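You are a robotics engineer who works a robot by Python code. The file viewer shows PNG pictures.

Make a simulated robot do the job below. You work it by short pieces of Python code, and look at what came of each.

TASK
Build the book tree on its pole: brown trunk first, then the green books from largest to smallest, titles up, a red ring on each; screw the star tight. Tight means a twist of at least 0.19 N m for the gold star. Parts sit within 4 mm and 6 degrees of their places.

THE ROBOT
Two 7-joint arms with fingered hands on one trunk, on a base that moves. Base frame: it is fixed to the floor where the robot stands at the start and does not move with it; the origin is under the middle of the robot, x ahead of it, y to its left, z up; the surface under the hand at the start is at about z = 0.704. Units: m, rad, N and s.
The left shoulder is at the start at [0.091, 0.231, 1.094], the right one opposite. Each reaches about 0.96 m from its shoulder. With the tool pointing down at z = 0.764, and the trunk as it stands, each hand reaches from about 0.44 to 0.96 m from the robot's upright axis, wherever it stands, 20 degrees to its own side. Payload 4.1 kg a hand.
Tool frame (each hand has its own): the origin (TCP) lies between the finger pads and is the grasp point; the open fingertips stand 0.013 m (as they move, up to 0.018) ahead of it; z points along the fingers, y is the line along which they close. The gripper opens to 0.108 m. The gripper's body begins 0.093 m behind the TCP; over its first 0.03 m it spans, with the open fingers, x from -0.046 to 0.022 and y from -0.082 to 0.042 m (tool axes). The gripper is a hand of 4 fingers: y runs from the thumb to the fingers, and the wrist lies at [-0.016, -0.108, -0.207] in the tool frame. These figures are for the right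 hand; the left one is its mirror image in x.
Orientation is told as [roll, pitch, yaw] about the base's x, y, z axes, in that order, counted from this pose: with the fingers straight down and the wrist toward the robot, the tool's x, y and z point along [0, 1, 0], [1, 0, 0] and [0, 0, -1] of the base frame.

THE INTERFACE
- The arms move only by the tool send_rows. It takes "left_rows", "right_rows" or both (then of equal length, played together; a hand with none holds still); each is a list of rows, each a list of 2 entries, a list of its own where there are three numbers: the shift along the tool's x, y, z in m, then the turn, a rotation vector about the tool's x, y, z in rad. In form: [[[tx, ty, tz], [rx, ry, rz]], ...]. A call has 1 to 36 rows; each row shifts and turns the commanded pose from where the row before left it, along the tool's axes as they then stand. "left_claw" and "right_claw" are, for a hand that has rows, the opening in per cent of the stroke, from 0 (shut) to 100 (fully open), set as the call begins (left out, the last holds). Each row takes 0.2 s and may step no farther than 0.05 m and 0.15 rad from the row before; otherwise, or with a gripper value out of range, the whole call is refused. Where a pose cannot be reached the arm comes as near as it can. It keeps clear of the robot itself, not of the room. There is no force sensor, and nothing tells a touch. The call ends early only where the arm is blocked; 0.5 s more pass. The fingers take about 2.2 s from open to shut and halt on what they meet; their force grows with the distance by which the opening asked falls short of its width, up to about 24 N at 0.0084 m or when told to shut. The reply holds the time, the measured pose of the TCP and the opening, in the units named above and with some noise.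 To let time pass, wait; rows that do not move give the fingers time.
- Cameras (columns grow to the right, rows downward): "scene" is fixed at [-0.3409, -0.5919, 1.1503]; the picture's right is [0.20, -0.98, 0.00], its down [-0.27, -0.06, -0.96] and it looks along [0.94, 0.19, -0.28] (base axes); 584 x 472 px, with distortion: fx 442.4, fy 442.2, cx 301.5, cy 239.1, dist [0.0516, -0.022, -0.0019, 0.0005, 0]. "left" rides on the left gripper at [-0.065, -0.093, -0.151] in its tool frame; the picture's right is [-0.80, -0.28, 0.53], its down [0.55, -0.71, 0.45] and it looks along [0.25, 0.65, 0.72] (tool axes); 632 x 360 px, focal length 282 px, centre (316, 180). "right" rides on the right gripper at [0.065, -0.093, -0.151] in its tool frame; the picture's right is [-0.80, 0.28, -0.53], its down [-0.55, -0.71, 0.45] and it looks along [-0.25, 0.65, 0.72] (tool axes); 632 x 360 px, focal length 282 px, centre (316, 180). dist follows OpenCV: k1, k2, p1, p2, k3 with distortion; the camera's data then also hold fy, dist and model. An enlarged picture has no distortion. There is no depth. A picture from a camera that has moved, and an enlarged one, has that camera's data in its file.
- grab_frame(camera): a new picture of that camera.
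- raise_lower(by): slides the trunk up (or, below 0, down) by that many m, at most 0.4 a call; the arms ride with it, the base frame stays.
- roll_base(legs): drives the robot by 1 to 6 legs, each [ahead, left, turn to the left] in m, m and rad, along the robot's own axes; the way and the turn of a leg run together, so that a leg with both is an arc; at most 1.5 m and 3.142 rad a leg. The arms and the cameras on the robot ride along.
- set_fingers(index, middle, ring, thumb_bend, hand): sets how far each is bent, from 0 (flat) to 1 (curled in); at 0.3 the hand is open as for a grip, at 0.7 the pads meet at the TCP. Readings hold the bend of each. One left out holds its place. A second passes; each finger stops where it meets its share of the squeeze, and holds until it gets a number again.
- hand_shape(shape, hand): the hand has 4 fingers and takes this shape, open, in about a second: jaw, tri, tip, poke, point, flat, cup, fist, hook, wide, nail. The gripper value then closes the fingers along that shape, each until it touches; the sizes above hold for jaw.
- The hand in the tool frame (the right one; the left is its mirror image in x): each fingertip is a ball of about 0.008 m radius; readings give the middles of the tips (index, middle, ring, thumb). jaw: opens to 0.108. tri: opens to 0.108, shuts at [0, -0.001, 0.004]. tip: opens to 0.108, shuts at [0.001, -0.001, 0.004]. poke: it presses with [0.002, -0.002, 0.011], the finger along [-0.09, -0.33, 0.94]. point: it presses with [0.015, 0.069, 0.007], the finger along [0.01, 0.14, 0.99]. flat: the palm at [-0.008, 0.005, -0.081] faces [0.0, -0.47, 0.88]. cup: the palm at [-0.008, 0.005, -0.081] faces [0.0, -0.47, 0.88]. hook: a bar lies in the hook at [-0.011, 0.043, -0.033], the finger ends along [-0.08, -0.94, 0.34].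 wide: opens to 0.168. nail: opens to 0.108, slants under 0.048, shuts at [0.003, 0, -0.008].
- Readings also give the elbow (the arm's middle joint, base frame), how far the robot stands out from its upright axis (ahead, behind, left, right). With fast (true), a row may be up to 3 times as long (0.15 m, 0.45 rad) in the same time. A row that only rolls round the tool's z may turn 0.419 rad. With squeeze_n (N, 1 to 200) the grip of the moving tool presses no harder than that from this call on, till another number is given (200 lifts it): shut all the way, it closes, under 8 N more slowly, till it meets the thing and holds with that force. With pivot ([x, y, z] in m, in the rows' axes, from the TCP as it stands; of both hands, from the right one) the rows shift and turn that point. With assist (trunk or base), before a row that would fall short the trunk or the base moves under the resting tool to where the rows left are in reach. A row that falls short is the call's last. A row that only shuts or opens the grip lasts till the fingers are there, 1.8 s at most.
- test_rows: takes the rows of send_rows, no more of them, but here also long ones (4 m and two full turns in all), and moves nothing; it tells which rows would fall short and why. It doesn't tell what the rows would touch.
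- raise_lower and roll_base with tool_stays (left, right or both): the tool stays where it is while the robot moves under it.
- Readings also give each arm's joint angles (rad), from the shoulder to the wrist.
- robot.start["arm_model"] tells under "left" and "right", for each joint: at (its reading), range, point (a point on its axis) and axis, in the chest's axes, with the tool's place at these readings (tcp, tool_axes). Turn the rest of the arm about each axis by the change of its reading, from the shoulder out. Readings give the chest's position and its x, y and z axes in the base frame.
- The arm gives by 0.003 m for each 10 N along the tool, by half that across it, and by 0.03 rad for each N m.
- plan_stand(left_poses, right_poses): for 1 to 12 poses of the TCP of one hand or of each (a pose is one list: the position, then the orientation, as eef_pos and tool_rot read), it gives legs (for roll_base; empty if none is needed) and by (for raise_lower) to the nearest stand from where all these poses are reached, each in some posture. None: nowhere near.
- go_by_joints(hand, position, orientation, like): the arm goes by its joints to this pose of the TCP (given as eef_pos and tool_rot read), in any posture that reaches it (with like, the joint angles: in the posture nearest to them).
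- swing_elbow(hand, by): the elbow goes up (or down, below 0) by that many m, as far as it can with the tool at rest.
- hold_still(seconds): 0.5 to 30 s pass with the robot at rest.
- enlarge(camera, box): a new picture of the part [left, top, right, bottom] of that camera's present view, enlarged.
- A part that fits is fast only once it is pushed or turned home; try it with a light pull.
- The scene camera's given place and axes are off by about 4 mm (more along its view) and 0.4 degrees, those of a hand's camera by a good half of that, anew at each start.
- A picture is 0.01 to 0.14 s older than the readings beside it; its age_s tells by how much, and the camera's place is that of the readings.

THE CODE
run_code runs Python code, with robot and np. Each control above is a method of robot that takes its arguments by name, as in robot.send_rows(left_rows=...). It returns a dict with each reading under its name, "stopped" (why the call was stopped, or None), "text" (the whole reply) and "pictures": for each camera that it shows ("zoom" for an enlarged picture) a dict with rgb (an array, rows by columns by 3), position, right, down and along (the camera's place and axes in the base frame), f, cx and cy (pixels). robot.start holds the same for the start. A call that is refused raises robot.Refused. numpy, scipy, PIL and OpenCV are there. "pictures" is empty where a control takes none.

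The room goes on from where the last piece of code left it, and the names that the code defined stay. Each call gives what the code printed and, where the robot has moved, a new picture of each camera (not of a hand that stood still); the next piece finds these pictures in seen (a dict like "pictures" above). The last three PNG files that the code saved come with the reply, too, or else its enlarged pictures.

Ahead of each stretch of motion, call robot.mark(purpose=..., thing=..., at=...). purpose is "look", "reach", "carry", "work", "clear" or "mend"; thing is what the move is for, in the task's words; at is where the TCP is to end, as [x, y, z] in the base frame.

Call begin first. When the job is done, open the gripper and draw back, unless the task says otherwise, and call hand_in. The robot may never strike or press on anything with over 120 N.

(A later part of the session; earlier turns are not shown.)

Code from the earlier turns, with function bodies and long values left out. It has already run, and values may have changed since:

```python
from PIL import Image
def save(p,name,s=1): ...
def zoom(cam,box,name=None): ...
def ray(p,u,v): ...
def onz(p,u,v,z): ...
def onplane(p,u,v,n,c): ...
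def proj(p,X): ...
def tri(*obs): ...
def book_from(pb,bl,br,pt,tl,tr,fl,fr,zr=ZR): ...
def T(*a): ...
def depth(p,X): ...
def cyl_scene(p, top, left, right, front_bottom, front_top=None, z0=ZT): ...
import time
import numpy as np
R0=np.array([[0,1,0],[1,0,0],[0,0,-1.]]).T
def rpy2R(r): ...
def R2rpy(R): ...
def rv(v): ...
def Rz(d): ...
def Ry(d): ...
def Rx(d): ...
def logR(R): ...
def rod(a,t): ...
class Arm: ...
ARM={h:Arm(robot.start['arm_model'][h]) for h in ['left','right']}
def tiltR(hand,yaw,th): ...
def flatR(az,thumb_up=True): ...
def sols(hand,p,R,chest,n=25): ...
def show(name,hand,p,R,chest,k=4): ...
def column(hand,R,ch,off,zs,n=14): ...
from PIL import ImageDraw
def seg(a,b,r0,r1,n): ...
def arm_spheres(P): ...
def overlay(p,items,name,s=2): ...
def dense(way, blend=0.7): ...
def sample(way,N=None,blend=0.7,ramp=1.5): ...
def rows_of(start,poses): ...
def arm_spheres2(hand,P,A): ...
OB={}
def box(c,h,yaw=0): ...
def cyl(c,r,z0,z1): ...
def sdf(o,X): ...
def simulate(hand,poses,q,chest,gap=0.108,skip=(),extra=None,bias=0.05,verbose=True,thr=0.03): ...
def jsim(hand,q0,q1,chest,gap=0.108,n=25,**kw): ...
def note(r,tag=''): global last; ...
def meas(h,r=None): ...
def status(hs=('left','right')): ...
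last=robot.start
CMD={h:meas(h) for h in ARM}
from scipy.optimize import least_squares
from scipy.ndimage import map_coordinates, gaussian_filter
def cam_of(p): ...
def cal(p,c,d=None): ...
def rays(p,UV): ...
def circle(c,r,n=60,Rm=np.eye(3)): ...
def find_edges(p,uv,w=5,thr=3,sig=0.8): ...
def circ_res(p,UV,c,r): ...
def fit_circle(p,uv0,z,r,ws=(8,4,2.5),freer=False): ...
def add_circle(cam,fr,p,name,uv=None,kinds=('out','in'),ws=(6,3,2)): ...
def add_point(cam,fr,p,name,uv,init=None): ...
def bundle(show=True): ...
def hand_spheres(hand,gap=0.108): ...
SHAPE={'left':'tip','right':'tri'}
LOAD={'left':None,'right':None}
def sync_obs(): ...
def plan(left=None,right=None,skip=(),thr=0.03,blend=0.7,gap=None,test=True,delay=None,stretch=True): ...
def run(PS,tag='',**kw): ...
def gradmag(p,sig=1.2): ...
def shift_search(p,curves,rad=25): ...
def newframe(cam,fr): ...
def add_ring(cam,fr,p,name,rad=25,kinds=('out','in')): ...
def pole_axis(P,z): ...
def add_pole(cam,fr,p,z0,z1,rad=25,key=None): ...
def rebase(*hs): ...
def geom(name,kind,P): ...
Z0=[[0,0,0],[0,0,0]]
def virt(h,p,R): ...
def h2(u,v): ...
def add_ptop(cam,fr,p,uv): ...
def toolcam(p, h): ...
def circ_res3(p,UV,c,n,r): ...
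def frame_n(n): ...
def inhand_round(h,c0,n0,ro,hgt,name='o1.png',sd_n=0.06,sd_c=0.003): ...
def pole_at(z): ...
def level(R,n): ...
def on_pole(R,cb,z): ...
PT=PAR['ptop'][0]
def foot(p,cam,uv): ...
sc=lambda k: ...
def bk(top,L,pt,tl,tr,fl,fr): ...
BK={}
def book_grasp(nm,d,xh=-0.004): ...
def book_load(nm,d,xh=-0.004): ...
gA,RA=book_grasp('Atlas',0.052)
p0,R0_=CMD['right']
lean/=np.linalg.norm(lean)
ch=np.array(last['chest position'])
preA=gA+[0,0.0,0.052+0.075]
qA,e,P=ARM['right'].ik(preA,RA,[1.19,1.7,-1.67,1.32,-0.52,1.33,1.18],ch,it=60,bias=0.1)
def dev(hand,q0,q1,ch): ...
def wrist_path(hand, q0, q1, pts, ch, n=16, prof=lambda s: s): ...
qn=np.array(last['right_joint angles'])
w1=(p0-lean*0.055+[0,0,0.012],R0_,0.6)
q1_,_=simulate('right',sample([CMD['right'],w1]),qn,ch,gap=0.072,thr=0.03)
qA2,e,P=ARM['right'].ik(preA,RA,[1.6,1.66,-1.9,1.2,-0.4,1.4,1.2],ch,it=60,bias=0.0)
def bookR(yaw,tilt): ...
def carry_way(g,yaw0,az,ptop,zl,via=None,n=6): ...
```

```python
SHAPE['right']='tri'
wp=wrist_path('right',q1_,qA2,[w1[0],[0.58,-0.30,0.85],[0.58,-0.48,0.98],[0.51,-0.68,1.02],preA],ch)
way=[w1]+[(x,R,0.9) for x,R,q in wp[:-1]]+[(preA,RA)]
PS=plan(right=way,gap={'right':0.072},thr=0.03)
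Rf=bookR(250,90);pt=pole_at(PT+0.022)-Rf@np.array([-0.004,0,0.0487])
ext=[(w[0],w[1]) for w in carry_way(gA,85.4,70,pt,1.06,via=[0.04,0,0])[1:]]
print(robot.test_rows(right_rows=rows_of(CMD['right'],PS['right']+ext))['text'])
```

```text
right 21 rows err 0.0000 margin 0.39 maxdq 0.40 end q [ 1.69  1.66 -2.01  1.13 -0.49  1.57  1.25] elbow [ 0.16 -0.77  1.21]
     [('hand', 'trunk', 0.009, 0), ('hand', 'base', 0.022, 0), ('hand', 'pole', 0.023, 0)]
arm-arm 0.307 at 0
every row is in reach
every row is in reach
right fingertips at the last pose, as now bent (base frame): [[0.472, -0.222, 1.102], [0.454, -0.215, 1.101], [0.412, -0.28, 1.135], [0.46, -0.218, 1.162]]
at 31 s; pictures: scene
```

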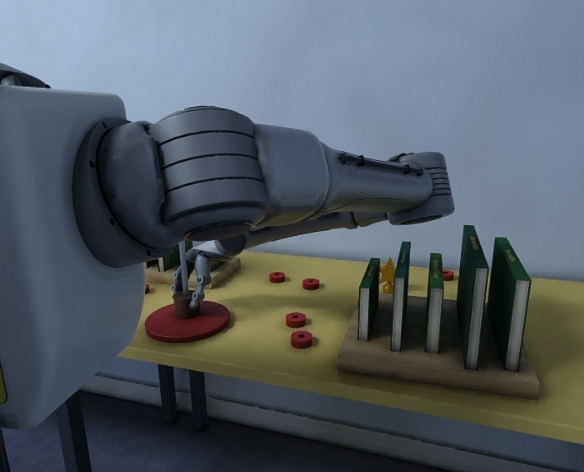

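```python
def shift_rows(h,d,n):
    p,R=CMD[h];return [(p+np.array(d)*(i+1)/n,R) for i in range(n)]
robot.mark(purpose='clear',thing='brown trunk',at=w1[0].tolist())
s=shift_rows('right',[0,0,-0.002],1);run({'right':s+s*2},'rel1',right_claw=68)
PS=plan(right=way,gap={'right':0.072},thr=0.0,test=False)
robot.mark(purpose='reach',thing='largest green book (Atlas des forets)',at=gA.tolist())
run(PS,'preA')
note(robot.hand_shape(shape='jaw',hand='right'));SHAPE['right']='jaw'
```

```text
right [ 0.4752 -0.1748  0.759 ] [0.436 0.001 0.869] gap 0.0624 q [ 1.2   0.87 -1.51  2.1   1.08 -0.56  0.89] elbow [ 0.37 -0.63  1.02]
    off cmd [ 0.8 -0.7  1.2] [ 0.08  0.16 -0.21]
t 32.5 chest [-0.0349, -0.1902, 1.0765] base [-0.0382, -0.1895, -0.003]
right 21 rows err 0.0000 margin 0.39 maxdq 0.40 end q [ 1.69  1.66 -2.01  1.13 -0.49  1.57  1.25] elbow [ 0.16 -0.77  1.21]
     []
arm-arm 0.308 at 0
right [ 0.479  -0.7487  0.9887] [0.003 0.002 1.493] gap 0.075 q [ 1.77  1.66 -2.1   1.14 -0.47  1.55  1.25] elbow [ 0.16 -0.77  1.21]
    off cmd [1.7 0.5 1.5] [-0.1   0.18  0.14]
t 38.2 chest [-0.0365, -0.1905, 1.0746] base [-0.0382, -0.1895, -0.003]
at 39 s; pictures: scene, right
```

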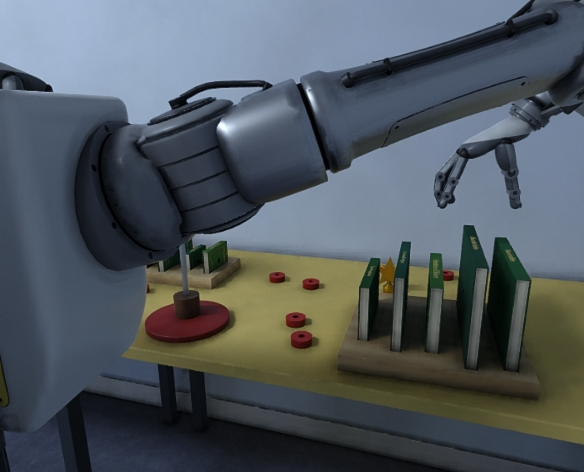

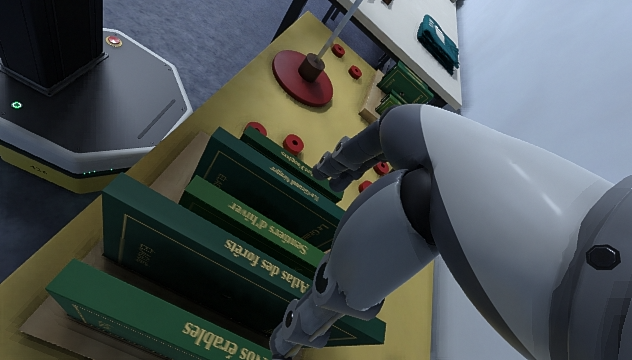

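```python
def box_lines(c,Rm,h,col=(0,255,255)):
    out=[]
    for a in range(3):
        b,c_=(a+1)%3,(a+2)%3
        for s1 in(-1,1):
            for s2 in(-1,1):
                v=np.zeros((2,3));v[:,a]=[-h[a],h[a]];v[:,b]=s1*h[b];v[:,c_]=s2*h[c_]
                out.append(('line',np.linspace(*(c+v@Rm.T),8),col))
    return out
def ob_lines(nm): o=OB[nm];return box_lines(o[1],o[3],o[2])
overlay(cal(seen['right'],'right'),sum([ob_lines(n) for n in ('Atlas','Erables','Verger')],[]),'o1.png',2)
rebase('right')
PS=plan(right=[(gA+[0,0,0.052+0.018],RA,0.22)],gap={'right':0.034},test=False)
run(PS,'preA2',right_claw=30,squeeze_n=200)
print(last['right_fingertips'])
ps=zoom('scene',[420,105,550,265]);p,R=meas('right');C,r=hand_spheres('right',last['right_finger_gap'])
overlay(cal(ps,'scene'),[('sph',C@R.T+p,r)],'o2.png',2)
```

```text
right 8 rows err 0.0000 margin 0.45 maxdq 0.04 end q [ 1.48  1.65 -1.88  1.16 -0.49  1.48  1.21] elbow [ 0.16 -0.78  1.18]
     [('hand', 'Atlas', 0.013, 7)]
arm-arm 0.317 at 0
right [ 0.4759 -0.7491  0.9299] [0.003 0.002 1.491] gap 0.0326 q [ 1.65  1.65 -2.1   1.19 -0.43  1.44  1.18] elbow [ 0.16 -0.78  1.2 ]
    off cmd [-1.4  0.1 -0.3] [-0.1   0.18  0.03]
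t 41.2 chest [-0.0365, -0.1905, 1.0746] base [-0.0382, -0.1895, -0.003]
[[0.0079, 0.0237, 0.0036], [-0.01, 0.0232, 0.004], [-0.0263, 0.0249, -0.0006], [-0.0026, -0.0244, 0.0028]]
at 41 s; pictures: scene, right, o1.png, o2.png
```

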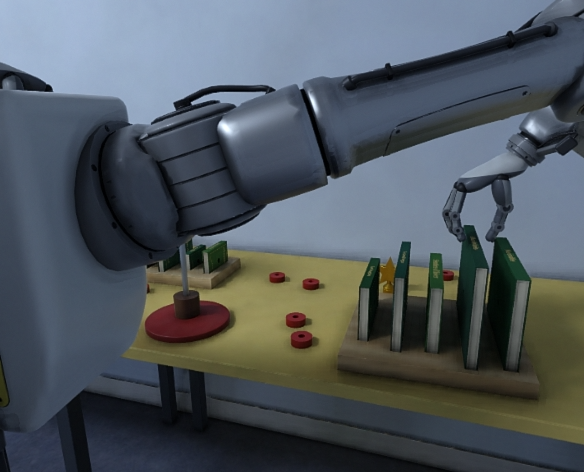

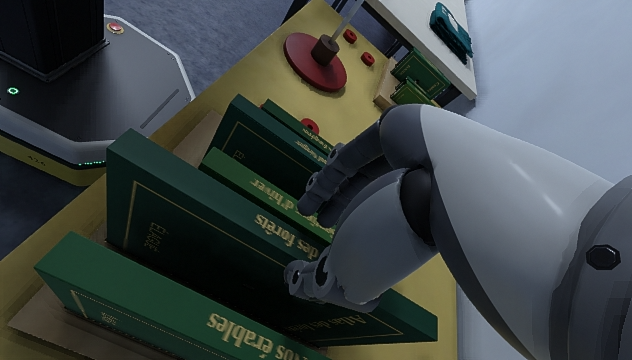

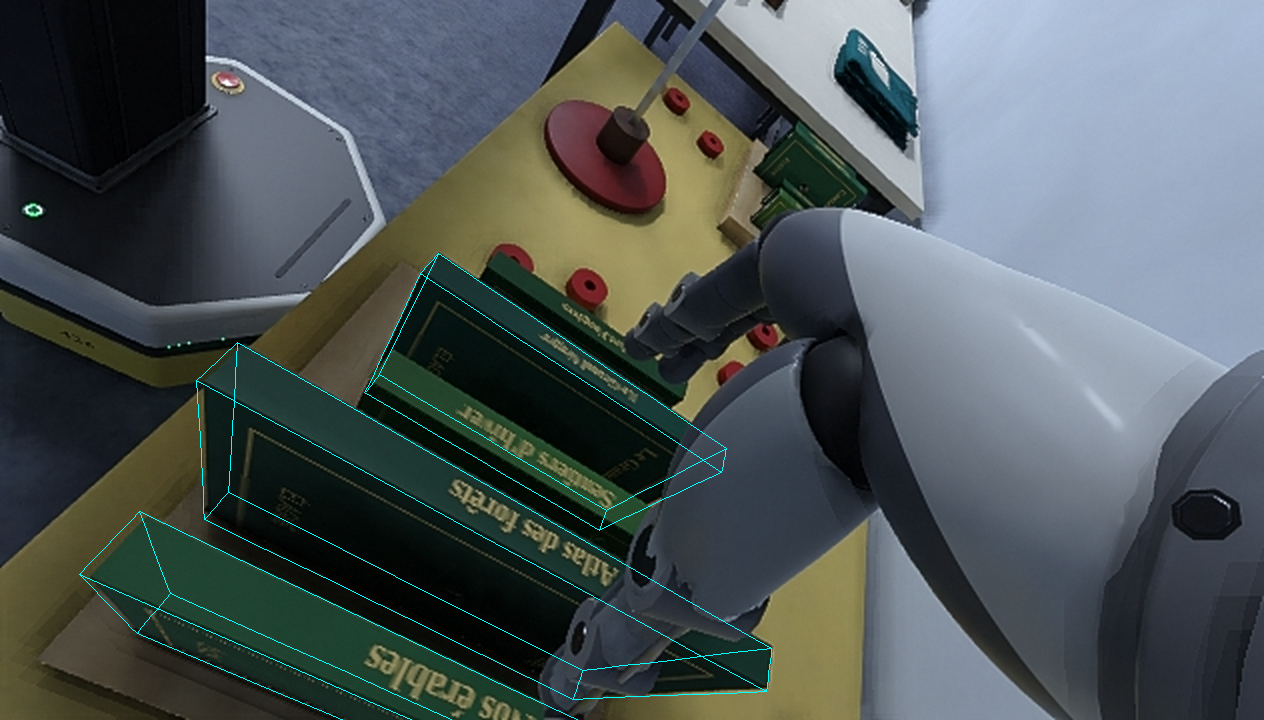

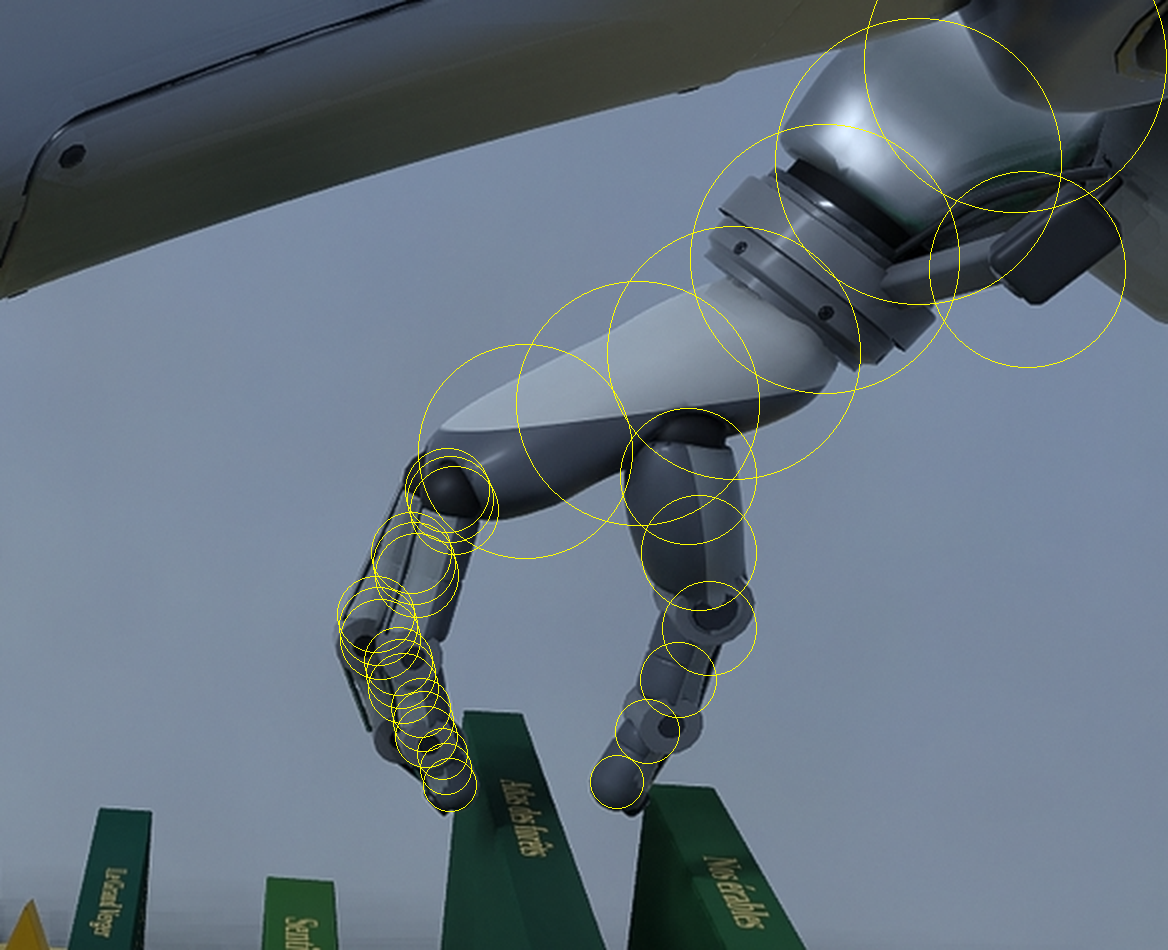

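```python
def book_grasp(nm,d,al=6,xh=-0.004):
    b=BK[nm];R=bookR(90+b['yaw'],al);g=b['mid']-[0,0,d+0.0035]-R@[xh,-0.0004,0.0035]
    # book frame: x along the spine, y = normal of the title cover, z = x cross y ; origin at the hole's middle
    R00=bookR(90+b['yaw'],0);Rb=np.c_[R00[:,0],-R00[:,1],-R00[:,2]];cb=b['mid']-[0,0,b['W']/2]
    return g,R,R.T@(cb-g),R.T@Rb
def book_load(nm,c,Rb):
    b=BK[nm];C=np.array([[x,0,z] for x in np.linspace(-1,1,9)*(b['L']/2-0.01) for z in np.linspace(-1,1,7)*(b['W']/2-0.01)])
    return C@Rb.T+c,np.full(len(C),b['t']/2+0.002)
gA,RA,cB,RB=book_grasp('Atlas',0.05);print(cB,RB)
rebase('right')
PS=plan(right=[(gA+[0,0,0.06],RA,0.3),(gA,RA,0.25)],gap={'right':0.027},test=False,blend=0.4)
run(PS,'gA',right_claw=25)
print(last['right_fingertips'])
ps=zoom('scene',[420,140,550,290]);save(ps,'o1.png',2)
```

```text
[-0.004   0.0045  0.0504] [[ 1.     -0.      0.    ]
 [-0.     -0.9945 -0.1045]
 [-0.      0.1045 -0.9945]]
right 10 rows err 0.0000 margin 0.50 maxdq 0.05 end q [ 1.37  1.63 -1.85  1.23 -0.57  1.31  1.21] elbow [ 0.17 -0.78  1.17]
     [('hand', 'Atlas', 0.003, 5), ('hand', 'Erables', 0.007, 9), ('hand', 'Sentiers', 0.014, 9)]
arm-arm 0.318 at 0
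right [ 0.4777 -0.7472  0.861 ] [0.001 0.108 1.491] gap 0.029 q [ 1.6   1.62 -2.17  1.27 -0.48  1.26  1.15] elbow [ 0.17 -0.78  1.19]
    off cmd [ 0.3  1.3 -1.1] [-0.18  0.07  0.02]
t 43.7 chest [-0.0367, -0.1904, 1.0732] base [-0.0382, -0.1895, -0.003]
[[0.0082, 0.0213, 0.0036], [-0.0101, 0.0225, 0.0031], [-0.0264, 0.0217, 0.0003], [-0.0004, -0.0222, 0.0037]]
at 44 s; pictures: scene, right, o1.png
```

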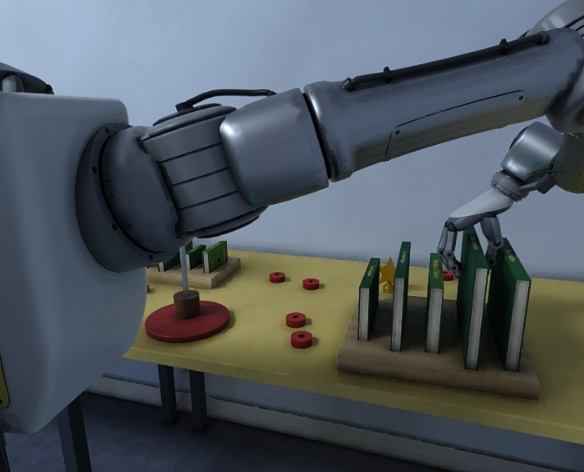

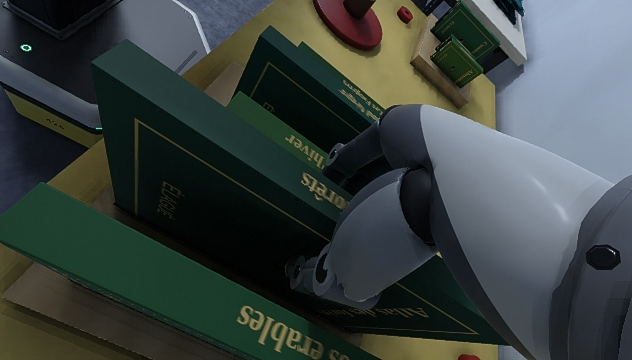

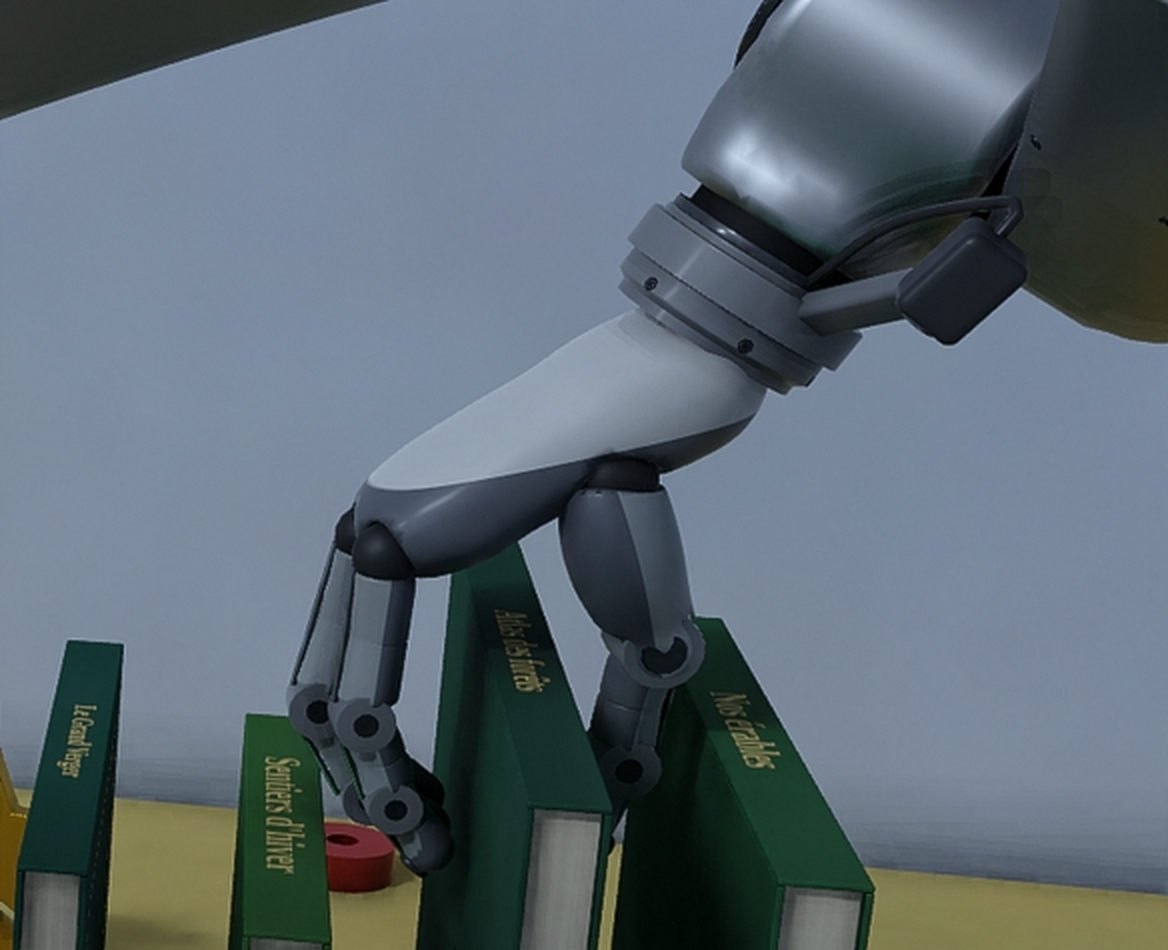

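```python
note(robot.send_rows(right_rows=[Z0],right_claw=0,squeeze_n=200),'cA');status(['right']);print(last['right_fingertips'])
OB.pop('Atlas');LOAD['right']=book_load('Atlas',cB,RB)
p0=CMD['right'][0]
PS=plan(right=[(p0+[0,0,0.03],RA,0.25),(np.r_[p0[:2],1.0],RA,0.7)],test=False,thr=0)
robot.mark(purpose='carry',thing='largest green book (Atlas des forets)',at=[0.456,-0.222,0.785])
run(PS,'lA');print(last['right_fingertips'])
p,R=meas('right')
def bl(nm,c,Rb): b=BK[nm];return box_lines(c,Rb,[b['L']/2,b['t']/2,b['W']/2])+[('line',circle(c+Rb[:,1]*b['t']/2,0.0067,24,Rb[:,[2,0,1]]))]
pr=robot.grab_frame(camera='right')['pictures']['right'];overlay(toolcam(pr,'right'),bl('Atlas',cB,RB),'o1.png',2)
ps=zoom('scene',[400,80,584,330]);overlay(cal(ps,'scene'),bl('Atlas',p+R@cB,R@RB),'o2.png',2)
```

```text
right [ 0.4776 -0.747   0.8614] [0.001 0.108 1.491] gap 0.0179 q [ 1.6   1.62 -2.17  1.27 -0.48  1.26  1.15] elbow [ 0.17 -0.78  1.19]
    off cmd [ 0.2  1.5 -0.7] [-0.18  0.07  0.02]
t 44.8 chest [-0.0368, -0.1903, 1.0732] base [-0.0382, -0.1895, -0.003]
[[0.0092, 0.0149, 0.0032], [-0.0103, 0.0114, 0.0049], [-0.0274, 0.0137, 0.0001], [-0.0004, -0.0222, 0.0037]]
right 8 rows err 0.0000 margin 0.42 maxdq 0.07 end q [ 1.65  1.67 -1.85  1.15 -0.65  1.59  1.36] elbow [ 0.16 -0.77  1.2 ]
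     [('load', 'rackR', -0.022, 0)]
arm-arm 0.318 at 7
right [ 0.4807 -0.7493  1.0002] [0.002 0.106 1.49 ] gap 0.0138 q [ 1.81  1.66 -2.05  1.17 -0.6   1.55  1.34] elbow [ 0.16 -0.77  1.22]
    off cmd [ 3.3 -0.8  0.2] [-0.06  0.12 -0.04]
t 46.9 chest [-0.0371, -0.1917, 1.0724] base [-0.0382, -0.1895, -0.003]
[[0.0071, 0.0132, 0.0045], [-0.0098, 0.0136, 0.0042], [-0.0267, 0.0124, 0.0005], [0.0008, -0.0179, 0.0021]]
at 47 s; pictures: scene, right, o1.png, o2.png
```

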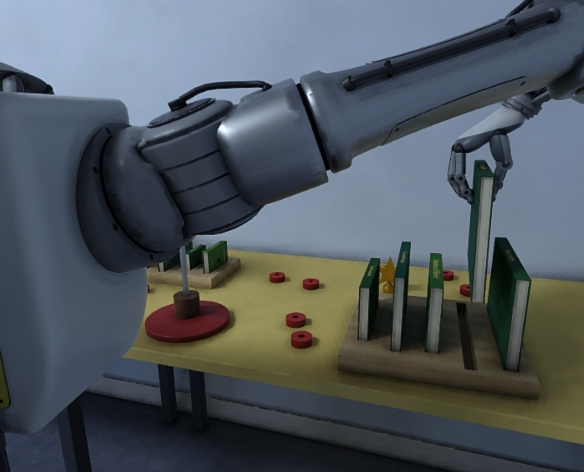

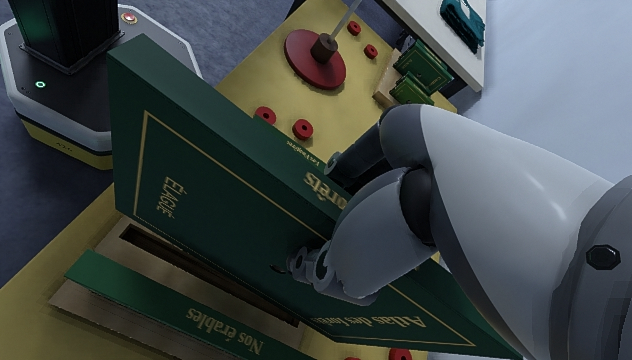

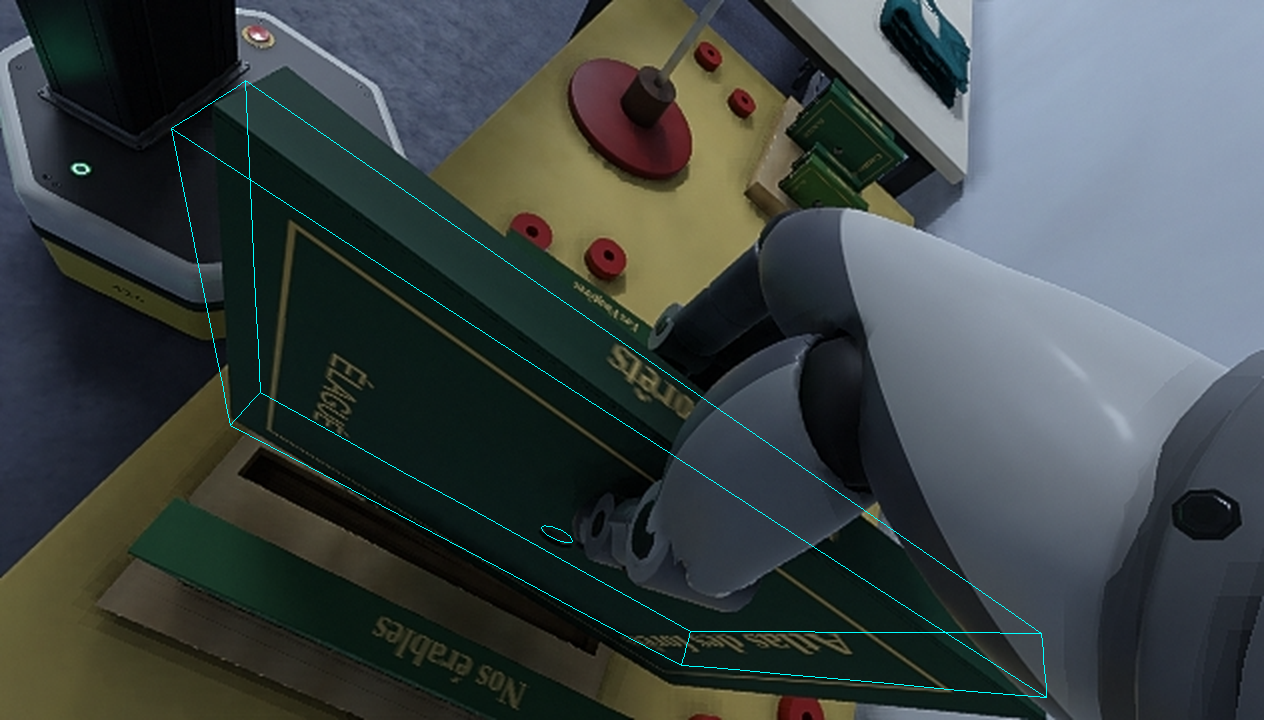

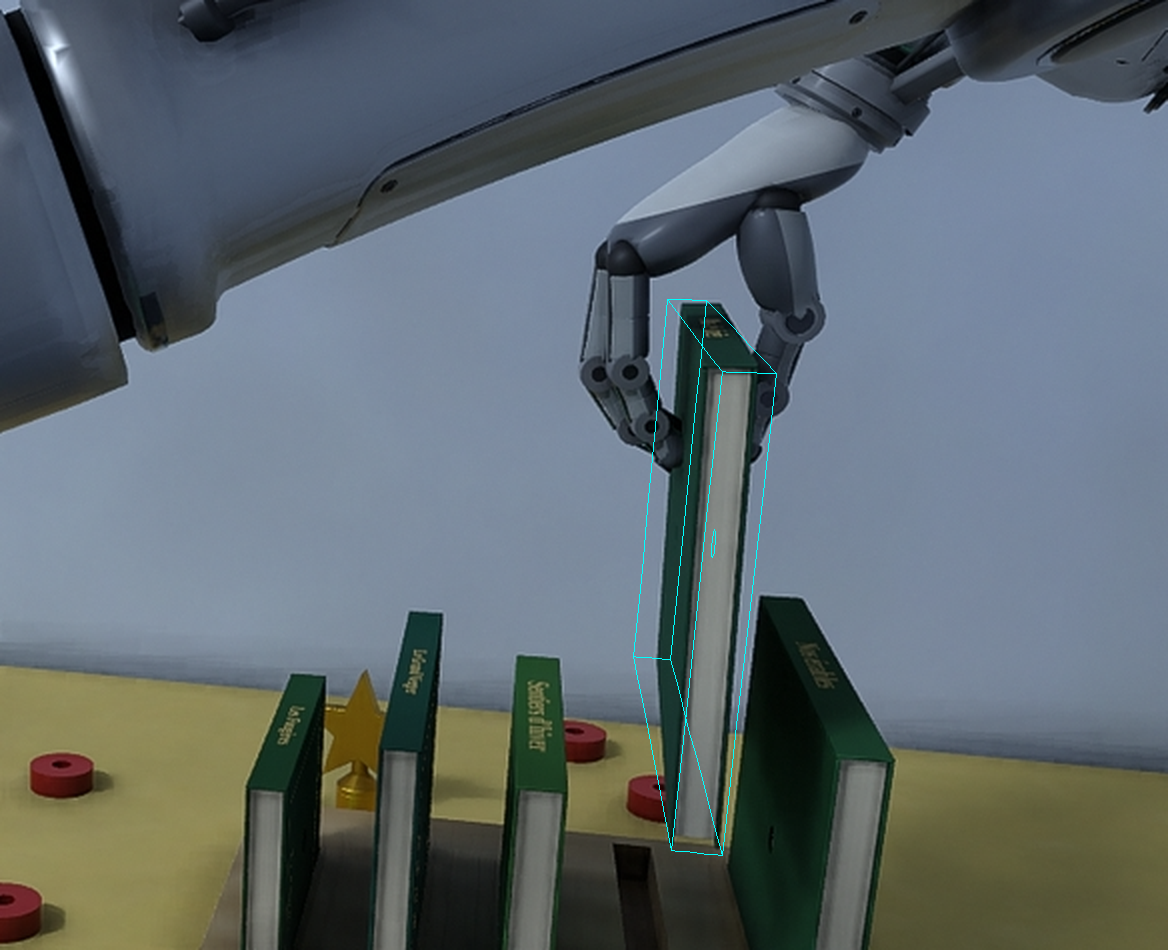

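```python
def book_pt(nm,s): b=BK[nm];return np.array(s)*[b['L']/2,b['t']/2,b['W']/2]
def pnp(nm,c,Rb,obs):
    def f(x): return np.concatenate([proj(p,c+x[:3]+rv(x[3:])@Rb@book_pt(nm,s))-uv for p,s,uv in obs]+[x[:3]/0.02,x[3:]/0.2])
    s=least_squares(f,np.zeros(6),x_scale=[1e-3]*3+[1e-2]*3);print('pnp res',np.round(s.fun[:-6],1));return c+s.x[:3],rv(s.x[3:])@Rb
tc=toolcam(pr,'right')
c1,R1=pnp('Atlas',cB,RB,[(tc,(1,1,1),h2(211,104)),(tc,(1,-1,1),h2(284,65)),(tc,(1,1,-1),h2(229,424)),(tc,(-1,1,-1),h2(671,685))])
print(c1,np.degrees(logR(R1@RB.T)))
for uv in [(290,221),(267,428),(676,674),(950,690),(557,535)]:
    X=onplane(tc,*h2(*uv),R1[:,1],c1+R1[:,1]*BK['Atlas']['t']/2);print(R1.T@(X-c1))
print(BK['Atlas'])
overlay(tc,bl('Atlas',c1,R1),'o1.png',2)
pz=zoom('right',[240,230,346,300]);save(pz,'o2.png')
```

```text
pnp res [ 0.4 -0.3 -0.4  0.5 -0.6 -0.7  0.7  0.2]
[-0.0039  0.0036  0.0514] [2.7457 0.6364 2.5005]
[0.1183 0.0099 0.0807]
[ 0.1181  0.0099 -0.0753]
[-0.1216  0.0099 -0.0769]
[-0.1284  0.0099  0.0759]
[-0.0003  0.0099  0.0024]
{'mid': array([ 0.4813, -0.7496,  0.9122]), 'L': np.float64(0.273876946000836), 'W': 0.20140000000000002, 't': np.float64(0.019710852567931002), 'yaw': -4.6}
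at 47 s; pictures: o1.png, o2.png
```

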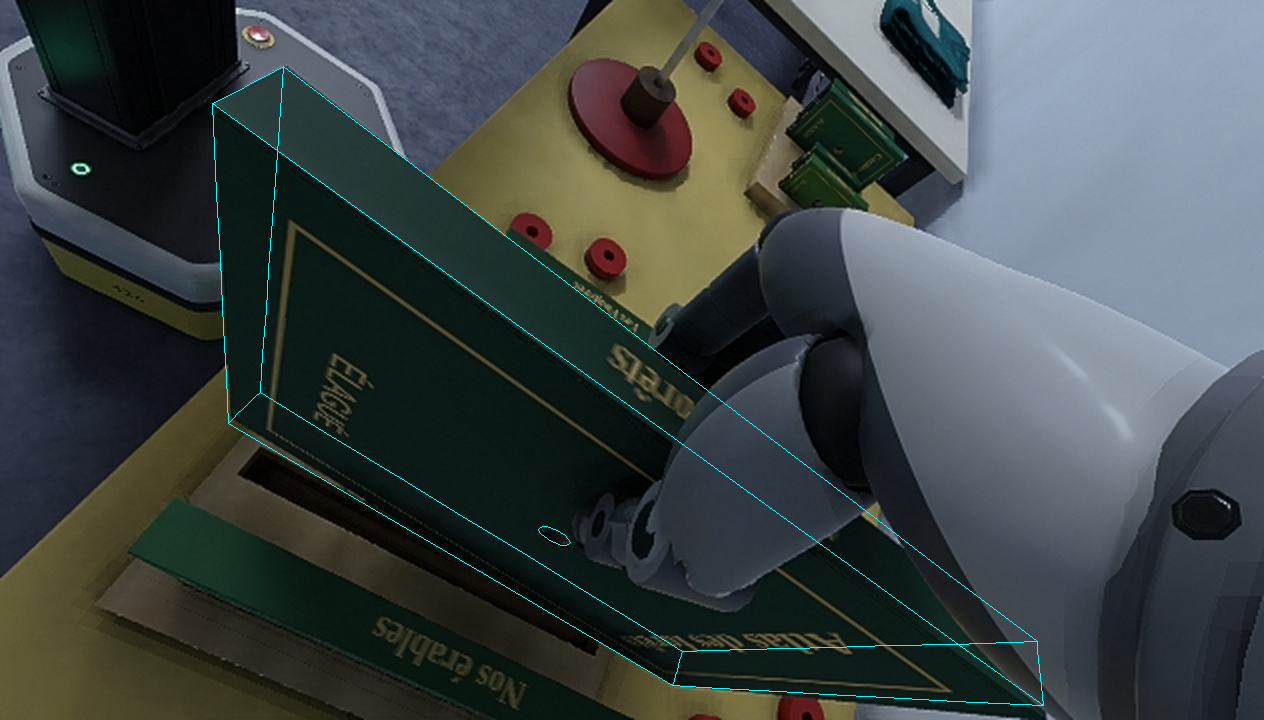

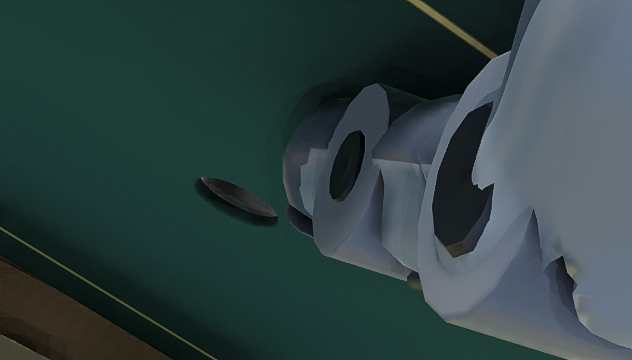

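```python
def book_edges(nm,c,Rb,p,n=24):
    b=BK[nm];h=np.array([b['L'],b['t'],b['W']])/2;o=Rb.T@(p['position']-c);out=[]
    for a in range(3):
        i,j=(a+1)%3,(a+2)%3
        for s1 in(-1,1):
            for s2 in(-1,1):
                v1=s1*o[i]>h[i];v2=s2*o[j]>h[j]
                if v1==v2: continue     # silhouette edges only
                v=np.zeros((2,3));v[:,a]=[-1,1];v[:,i]=s1;v[:,j]=s2
                out.append((v,6 if a==1 else n))
    return out
def hand_mask(p,h):
    # image mask of the camera's own hand (grey pixels) 
    im=gaussian_filter(np.asarray(p['rgb'],float),(1,1,0));return im
def greenness(p):
    im=gaussian_filter(np.asarray(p['rgb'],float),(0.7,0.7,0));return (im[...,1]-im[...,0])/(im.sum(2)+25)
def fit_book(nm,c,Rb,pics,pivot=None,coarse=True,ws=(6,3.5,2),freedim=False,name='o1.png',hole=None,sd=(0.006,0.1)):
    b=BK[nm];h0=np.array([b['L'],b['t'],b['W']])/2;GR=[greenness(p) for p in pics]
    def samp(G,uv): 
        return map_coordinates(G,[uv[:,1],uv[:,0]],order=1,cval=np.nan)
    def curves(c,Rb,p,h=h0):
        cc=proj(p,c);out=[]
        for v,n in book_edges(nm,c,Rb,p):
            X=np.linspace(*(c+(v*h)@Rb.T),n+2)[1:-1]
            if (np.array([depth(p,x) for x in X])<0.03).any(): continue
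            uv=proj(p,X);t=uv[-1]-uv[0];t/=np.linalg.norm(t);nn=np.array([t[1],-t[0]])
            if (uv[0]-cc)@nn<0: nn=-nn
            out.append((v,uv,nn))
        return out
    def score(c,Rb):
        s=0
        for p,G in zip(pics,GR):
            k=max(1.5,p['f']/282*1.5)
            for v,uv,nn in curves(c,Rb,p): s+=np.nansum(np.clip(samp(G,uv-k*nn)-samp(G,uv+k*nn),-0.02,0.08))
        return s
    c0,Rb0=c.copy(),Rb.copy()
    if coarse:
        pv=c if pivot is None else pivot;best=score(c,Rb)
        for step,rngs in ((2.5,range(-5,6)),(1.0,range(-2,3))):
            cb,Rbb=c,Rb
            for a1 in rngs:
                for a2 in rngs:
                    M=rv(Rb@np.radians([a1*step,0,a2*step]));s=score(pv+M@(c-pv),M@Rb)
                    if s>best: best,cb,Rbb=s,pv+M@(c-pv),M@Rb
            c,Rb=cb,Rbb
    h=h0.copy()
    for w in ws:
        obs=[]
        for p,G in zip(pics,GR):
            k=max(1,(p['f']/282)**0.7);s=np.arange(-w*k,w*k+0.01,0.25)
            for v,uv,nn in curves(c,Rb,p,h):
                E=[]
                for u in uv:
                    g=samp(G,u+s[:,None]*nn)
                    if np.isnan(g).any(): continue
                    d=g[:-6]-g[6:];i=d.argmax()
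                    if d[i]<0.03 or i in(0,len(d)-1) or g[i]<0.06: continue
                    # refine on the colour gradient
                    e=find_edges(p,np.array([u+nn*s[i+3]+np.array([-nn[1],nn[0]])*j for j in(0,0.01)]),2.0) if False else None
                    lo,hi=max(0,i-4),min(len(d),i+5);ww=np.maximum(d[lo:hi]-0.6*d[i],0);E.append(u+nn*((s[3:-3][lo:hi]*ww).sum()/ww.sum()))
                if len(E)>=3:
                    E=np.array(E);E2=find_edges(p,E,1.75,thr=2,sig=0.6) if len(E)>3 else E
                    if len(E2)>=0.6*len(E): E=E2
                    obs.append((p,v,E))
        def f(x):
            R=rv(x[3:6])@Rb;cc=c+x[:3];hh=h+x[6:9]*freedim;out=[]
            for p,v,E in obs:
                a,bb=proj(p,cc+(v*hh)@R.T);t=(bb-a)/np.linalg.norm(bb-a);out.append(((E-a)@[t[1],-t[0]])/max(1,(p['f']/282)**0.5))
            for p,uv in (hole or []): out.append((proj(p,cc+R[:,1]*hh[1])-uv)*2/max(1,(p['f']/282)**0.5))
            return np.concatenate(out+[(cc-c0)/sd[0],logR(R@Rb0.T)/sd[1],(h+x[6:9]-h0)/0.0006])
        s=least_squares(f,np.zeros(9),loss='cauchy',f_scale=0.5,x_scale=[1e-3]*3+[1e-2]*3+[1e-3]*3);c=c+s.x[:3];Rb=rv(s.x[3:6])@Rb;h=h+s.x[6:9]*freedim
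    sdv=np.sqrt(np.diag(np.linalg.inv(s.jac.T@s.jac)))*0.5
    print(nm,'pts',sum(len(o[2]) for o in obs),'inl',(np.abs(s.fun[:-9])<0.7).sum(),'c',np.round(c*1000,1),'+-',np.round(sdv[:3]*1000,1),'turn',np.round(np.degrees(logR(Rb@Rb0.T)),1),'dims',np.round(h*2000,1))
    ims=[]
    for k,p in enumerate(pics):
        overlay(p,box_lines(c,Rb,h)+[('line',circle(c+Rb[:,1]*h[1],0.0067,24,Rb[:,[2,0,1]]))],'tmp.png',2);im=Image.open('tmp.png').convert('RGB');d=ImageDraw.Draw(im)
        for pp,v,E in obs:
            if pp is p:
                for u,vv in (E+0.5)*2: d.ellipse([u-2,vv-2,u+2,vv+2],outline=(255,0,255))
        ims.append(im)
    import os;os.remove('tmp.png')
    out=Image.new('RGB',(max(i.width for i in ims),sum(i.height for i in ims)));y=0
    for i in ims: out.paste(i,(0,y));y+=i.height
    out.save(name)
    return c,Rb
def to_tool(pc,p,R):
    q=dict(pc);q['position']=R.T@(pc['position']-p)
    for k in('right','down','along'): q[k]=R.T@pc[k]
    return q
t=time.time()
c1,R1=fit_book('Atlas',cB,RB,[tc],pivot=np.array([0,0,0.0035]));print(time.time()-t)
c1,R1=fit_book('Atlas',c1,R1,[tc,to_tool(cal(ps,'scene'),p,R)],coarse=False,freedim=True,name='o2.png')
print(proj(toolcam(pz,'right'),c1+R1[:,1]*0.0099))
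```

```text
Atlas pts 70 inl 70 c [-4.5  2.7 50.4] +- [0.2 0.1 0.3] turn [1.7 1.3 2.9] dims [273.9  19.7 201.4]
1.4123108386993408
Atlas pts 161 inl 159 c [-4.2  1.8 49.3] +- [0.3 0.1 0.3] turn [-0.1  0.2 -0.1] dims [271.8  19.4 201.3]
[234.2759 201.7516]
at 47 s; pictures: o1.png, o2.png
```

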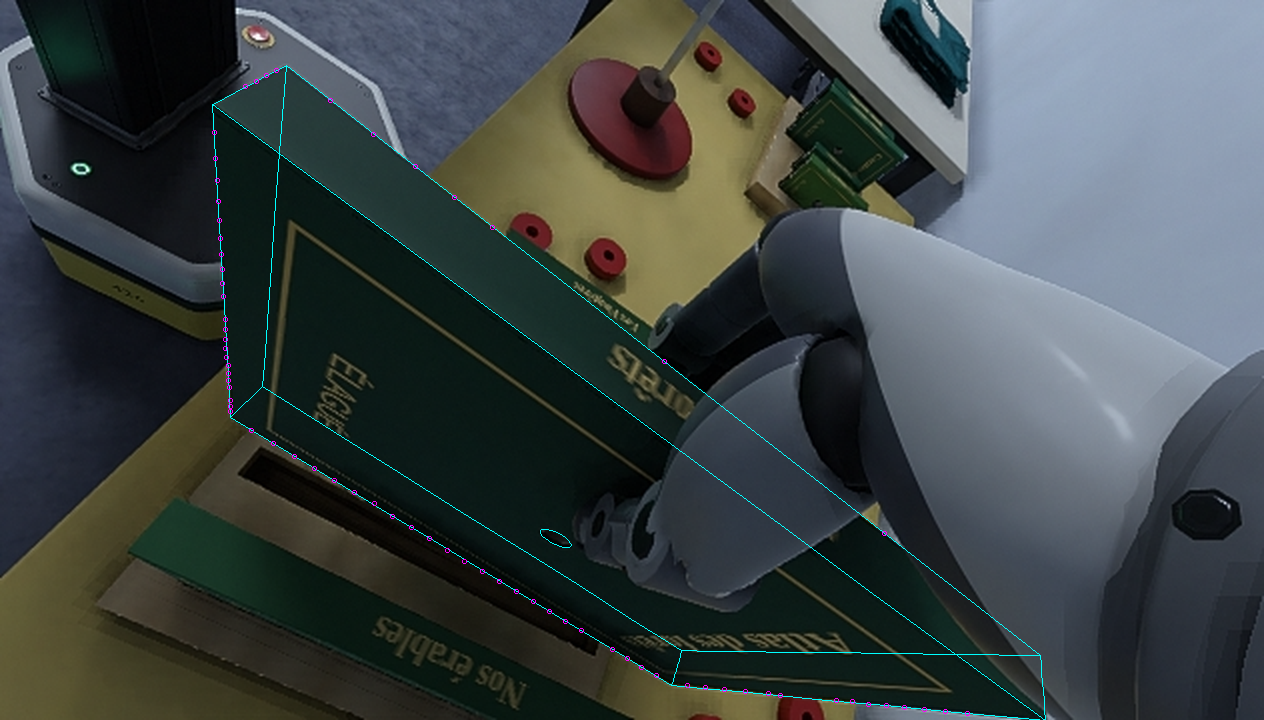

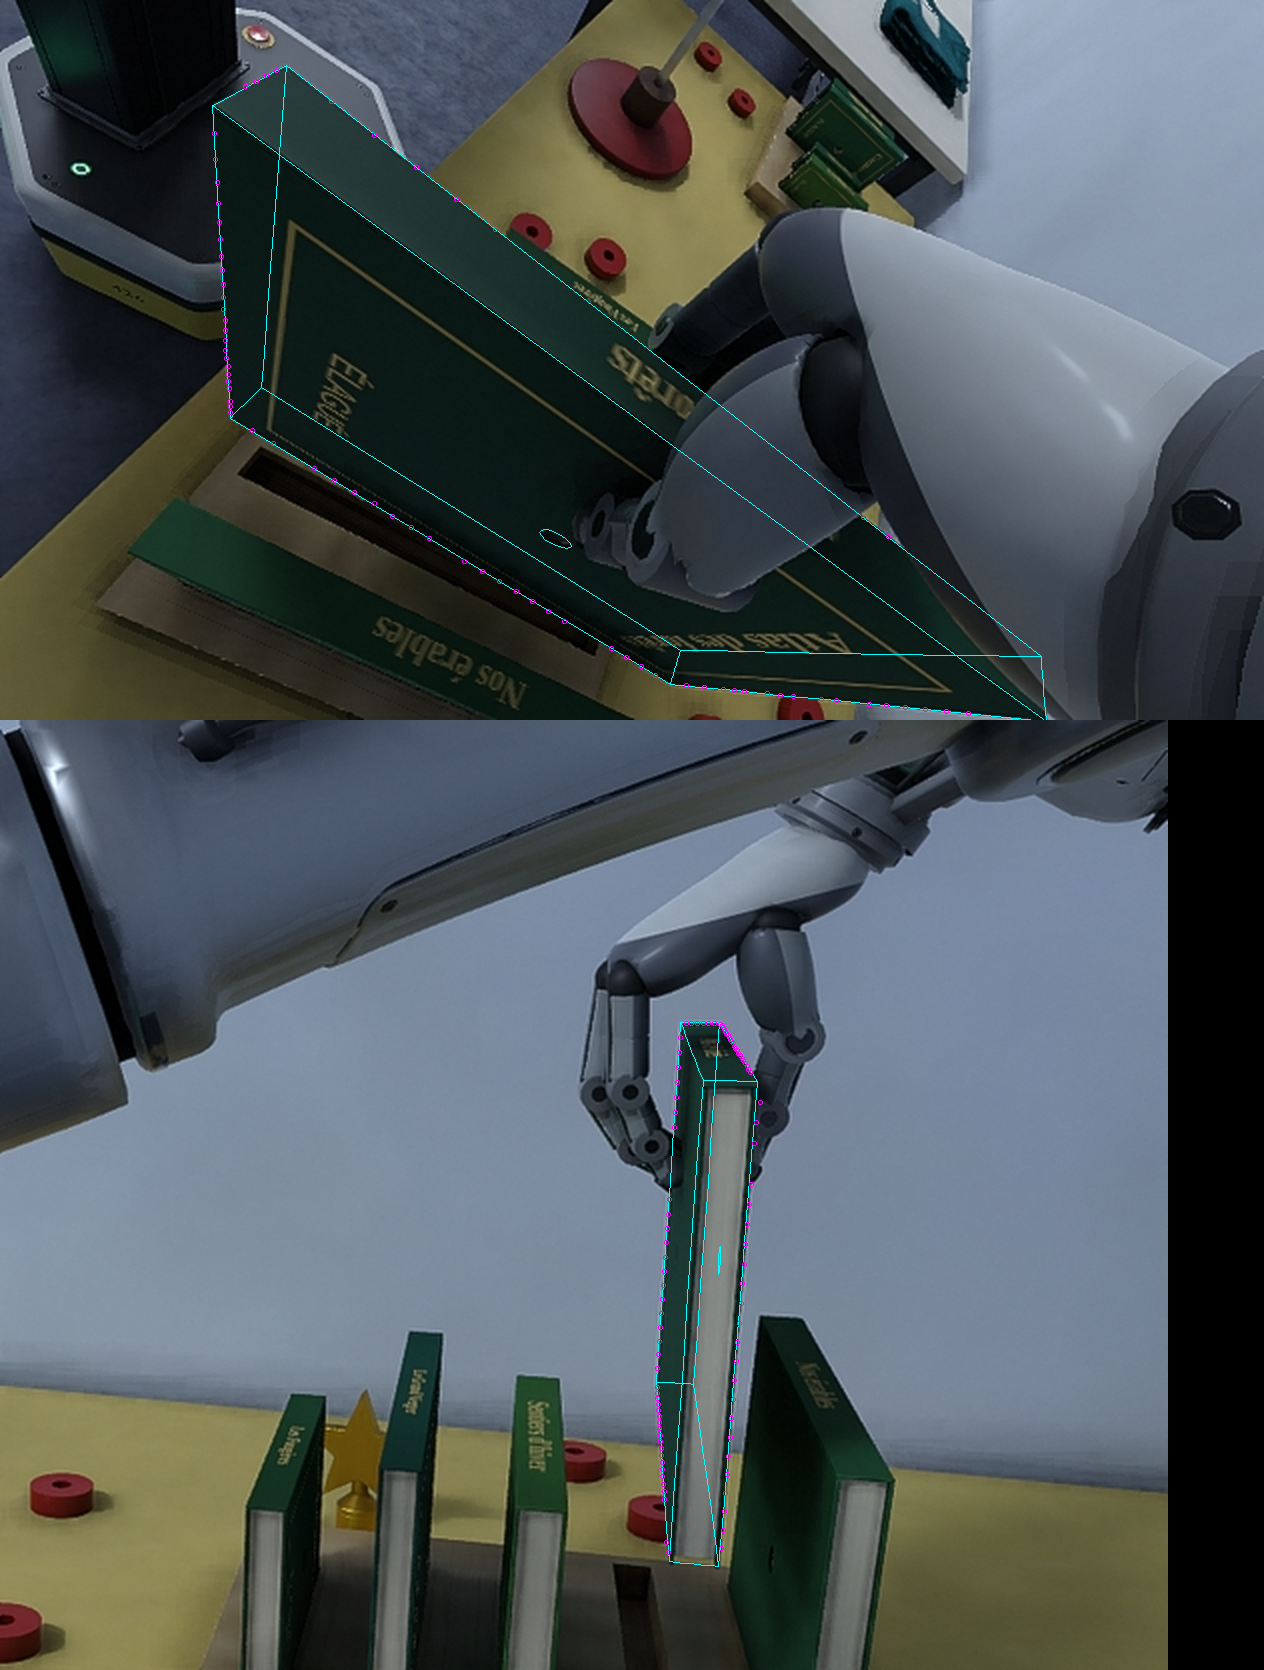

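```python
cB,RB=c1,R1;LOAD['right']=book_load('Atlas',cB,RB)
def turn_way(a,yaw0,t0,az,tf,ptop,via=(0.04,0,0),n=8,back=0.13,sp=0.85):
    Rf=bookR(az+180,tf);b=ptop+[0,0,0.035]-Rf[:,2]*back*[1,1,0];way=[]
    for s in np.linspace(0,1,n+1)[1:]:
        p=a+(b-a)*s+np.array(via)*np.sin(np.pi*s);p[2]=a[2]+(b[2]-a[2])*min(1,s*1.6)
        way.append((p,bookR(yaw0+(az+180-yaw0)*s,t0+(tf-t0)*s),sp))
    return way
rebase('right');AZ=65
Rf=level(bookR(AZ+180,96),RB[:,1]);ptop=on_pole(Rf,cB-RB[:,1]*0.0098,PT+0.015)[0]
a=np.r_[CMD['right'][0][:2],1.065]
tw=turn_way(a,85.4,6,AZ,96,ptop)
PS=plan(right=[(a,RA,0.8)]+tw+[(ptop+[0,0,0.015],Rf,0.8),(ptop,Rf,0.4)],thr=0.04)
print(robot.test_rows(right_rows=rows_of(CMD['right'],[(a,RA)]+[w[:2] for w in tw]+[(ptop,Rf),(np.r_[ptop[:2],0.785],Rf)]))['text'])
q,_=simulate('right',PS['right']+sample([(ptop,Rf),(np.r_[ptop[:2],0.785],Rf)]),np.array(last['right_joint angles']),ch,gap=0.014,thr=0.08,bias=0.0)
```

```text
right 36 rows err 0.0000 margin 0.20 maxdq 0.18 end q [ 1.86  1.42 -1.54  2.22 -1.19  0.45 -0.02] elbow [ 0.24 -0.72  1.25]
     [('load', 'pole', 0.013, 35), ('load', 'Erables', 0.027, 0), ('hand', 'pole', 0.032, 35)]
arm-arm 0.064 at 35
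every row is in reach
every row is in reach
right fingertips at the last pose, as now bent (base frame): [[0.462, -0.22, 0.772], [0.447, -0.213, 0.771], [0.43, -0.209, 0.771], [0.453, -0.219, 0.803]]
right 46 rows err 0.0002 margin 0.01 maxdq 0.27 end q [ 1.68  0.79 -2.55  2.08 -1.12 -0.72 -0.5 ] elbow [ 0.4  -0.57  1.16]
     [('hand', 'base', 0.001, 45), ('hand', 'trunk', 0.009, 45), ('hand', 'table', 0.021, 45), ('hand', 'pole', 0.031, 37), ('arm', 'Foug', 0.069, 45)]
at 47 s; pictures: scene
```

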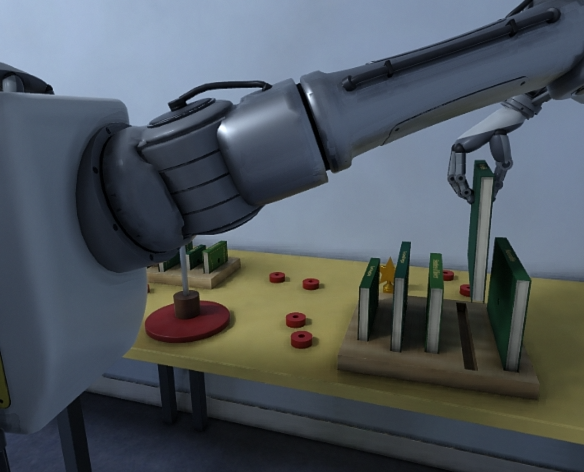

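```python
PS=plan(right=[(a,RA,0.8)]+tw[:5],thr=0.04,test=False)
run(PS,'turnA');print(last['right_fingertips'])
def book_now(nm,h='right',name='o1.png',**kw):
    global cB,RB
    pr=robot.grab_frame(camera=h)['pictures'][h]
    cB,RB=fit_book(nm,cB,RB,[toolcam(pr,h)],pivot=np.array([0,0,0.0035]),name=name,**kw)
    LOAD[h]=book_load(nm,cB,RB)
BK['Atlas']['L']=0.273
book_now('Atlas')
```

```text
right 21 rows err 0.0000 margin 0.21 maxdq 0.07 end q [ 2.12  1.64 -1.5   1.99 -1.25  1.51  0.71] elbow [ 0.15 -0.75  1.27]
     [('load', 'Erables', 0.027, 0)]
arm-arm 0.315 at 18
right [ 0.4656 -0.4922  1.1656] [ 0.003  1.081 -3.052] gap 0.0125 q [ 2.3   1.64 -1.72  2.01 -1.22  1.46  0.71] elbow [ 0.14 -0.75  1.28]
    off cmd [-2.5  0.5  0.1] [-0.11  0.3  -0.17]
t 52.3 chest [-0.0353, -0.1902, 1.0736] base [-0.0382, -0.1895, -0.003]
[[0.01, 0.0123, 0.0044], [-0.0089, 0.0137, 0.004], [-0.0267, 0.0124, 0.0005], [-0.0015, -0.019, 0.0028]]
Atlas pts 61 inl 59 c [-3.6  6.7 49.5] +- [0.2 0.2 0.4] turn [-5.8  0.4 -3.1] dims [273.   19.7 201.4]
at 52 s; pictures: scene, right, o1.png
```

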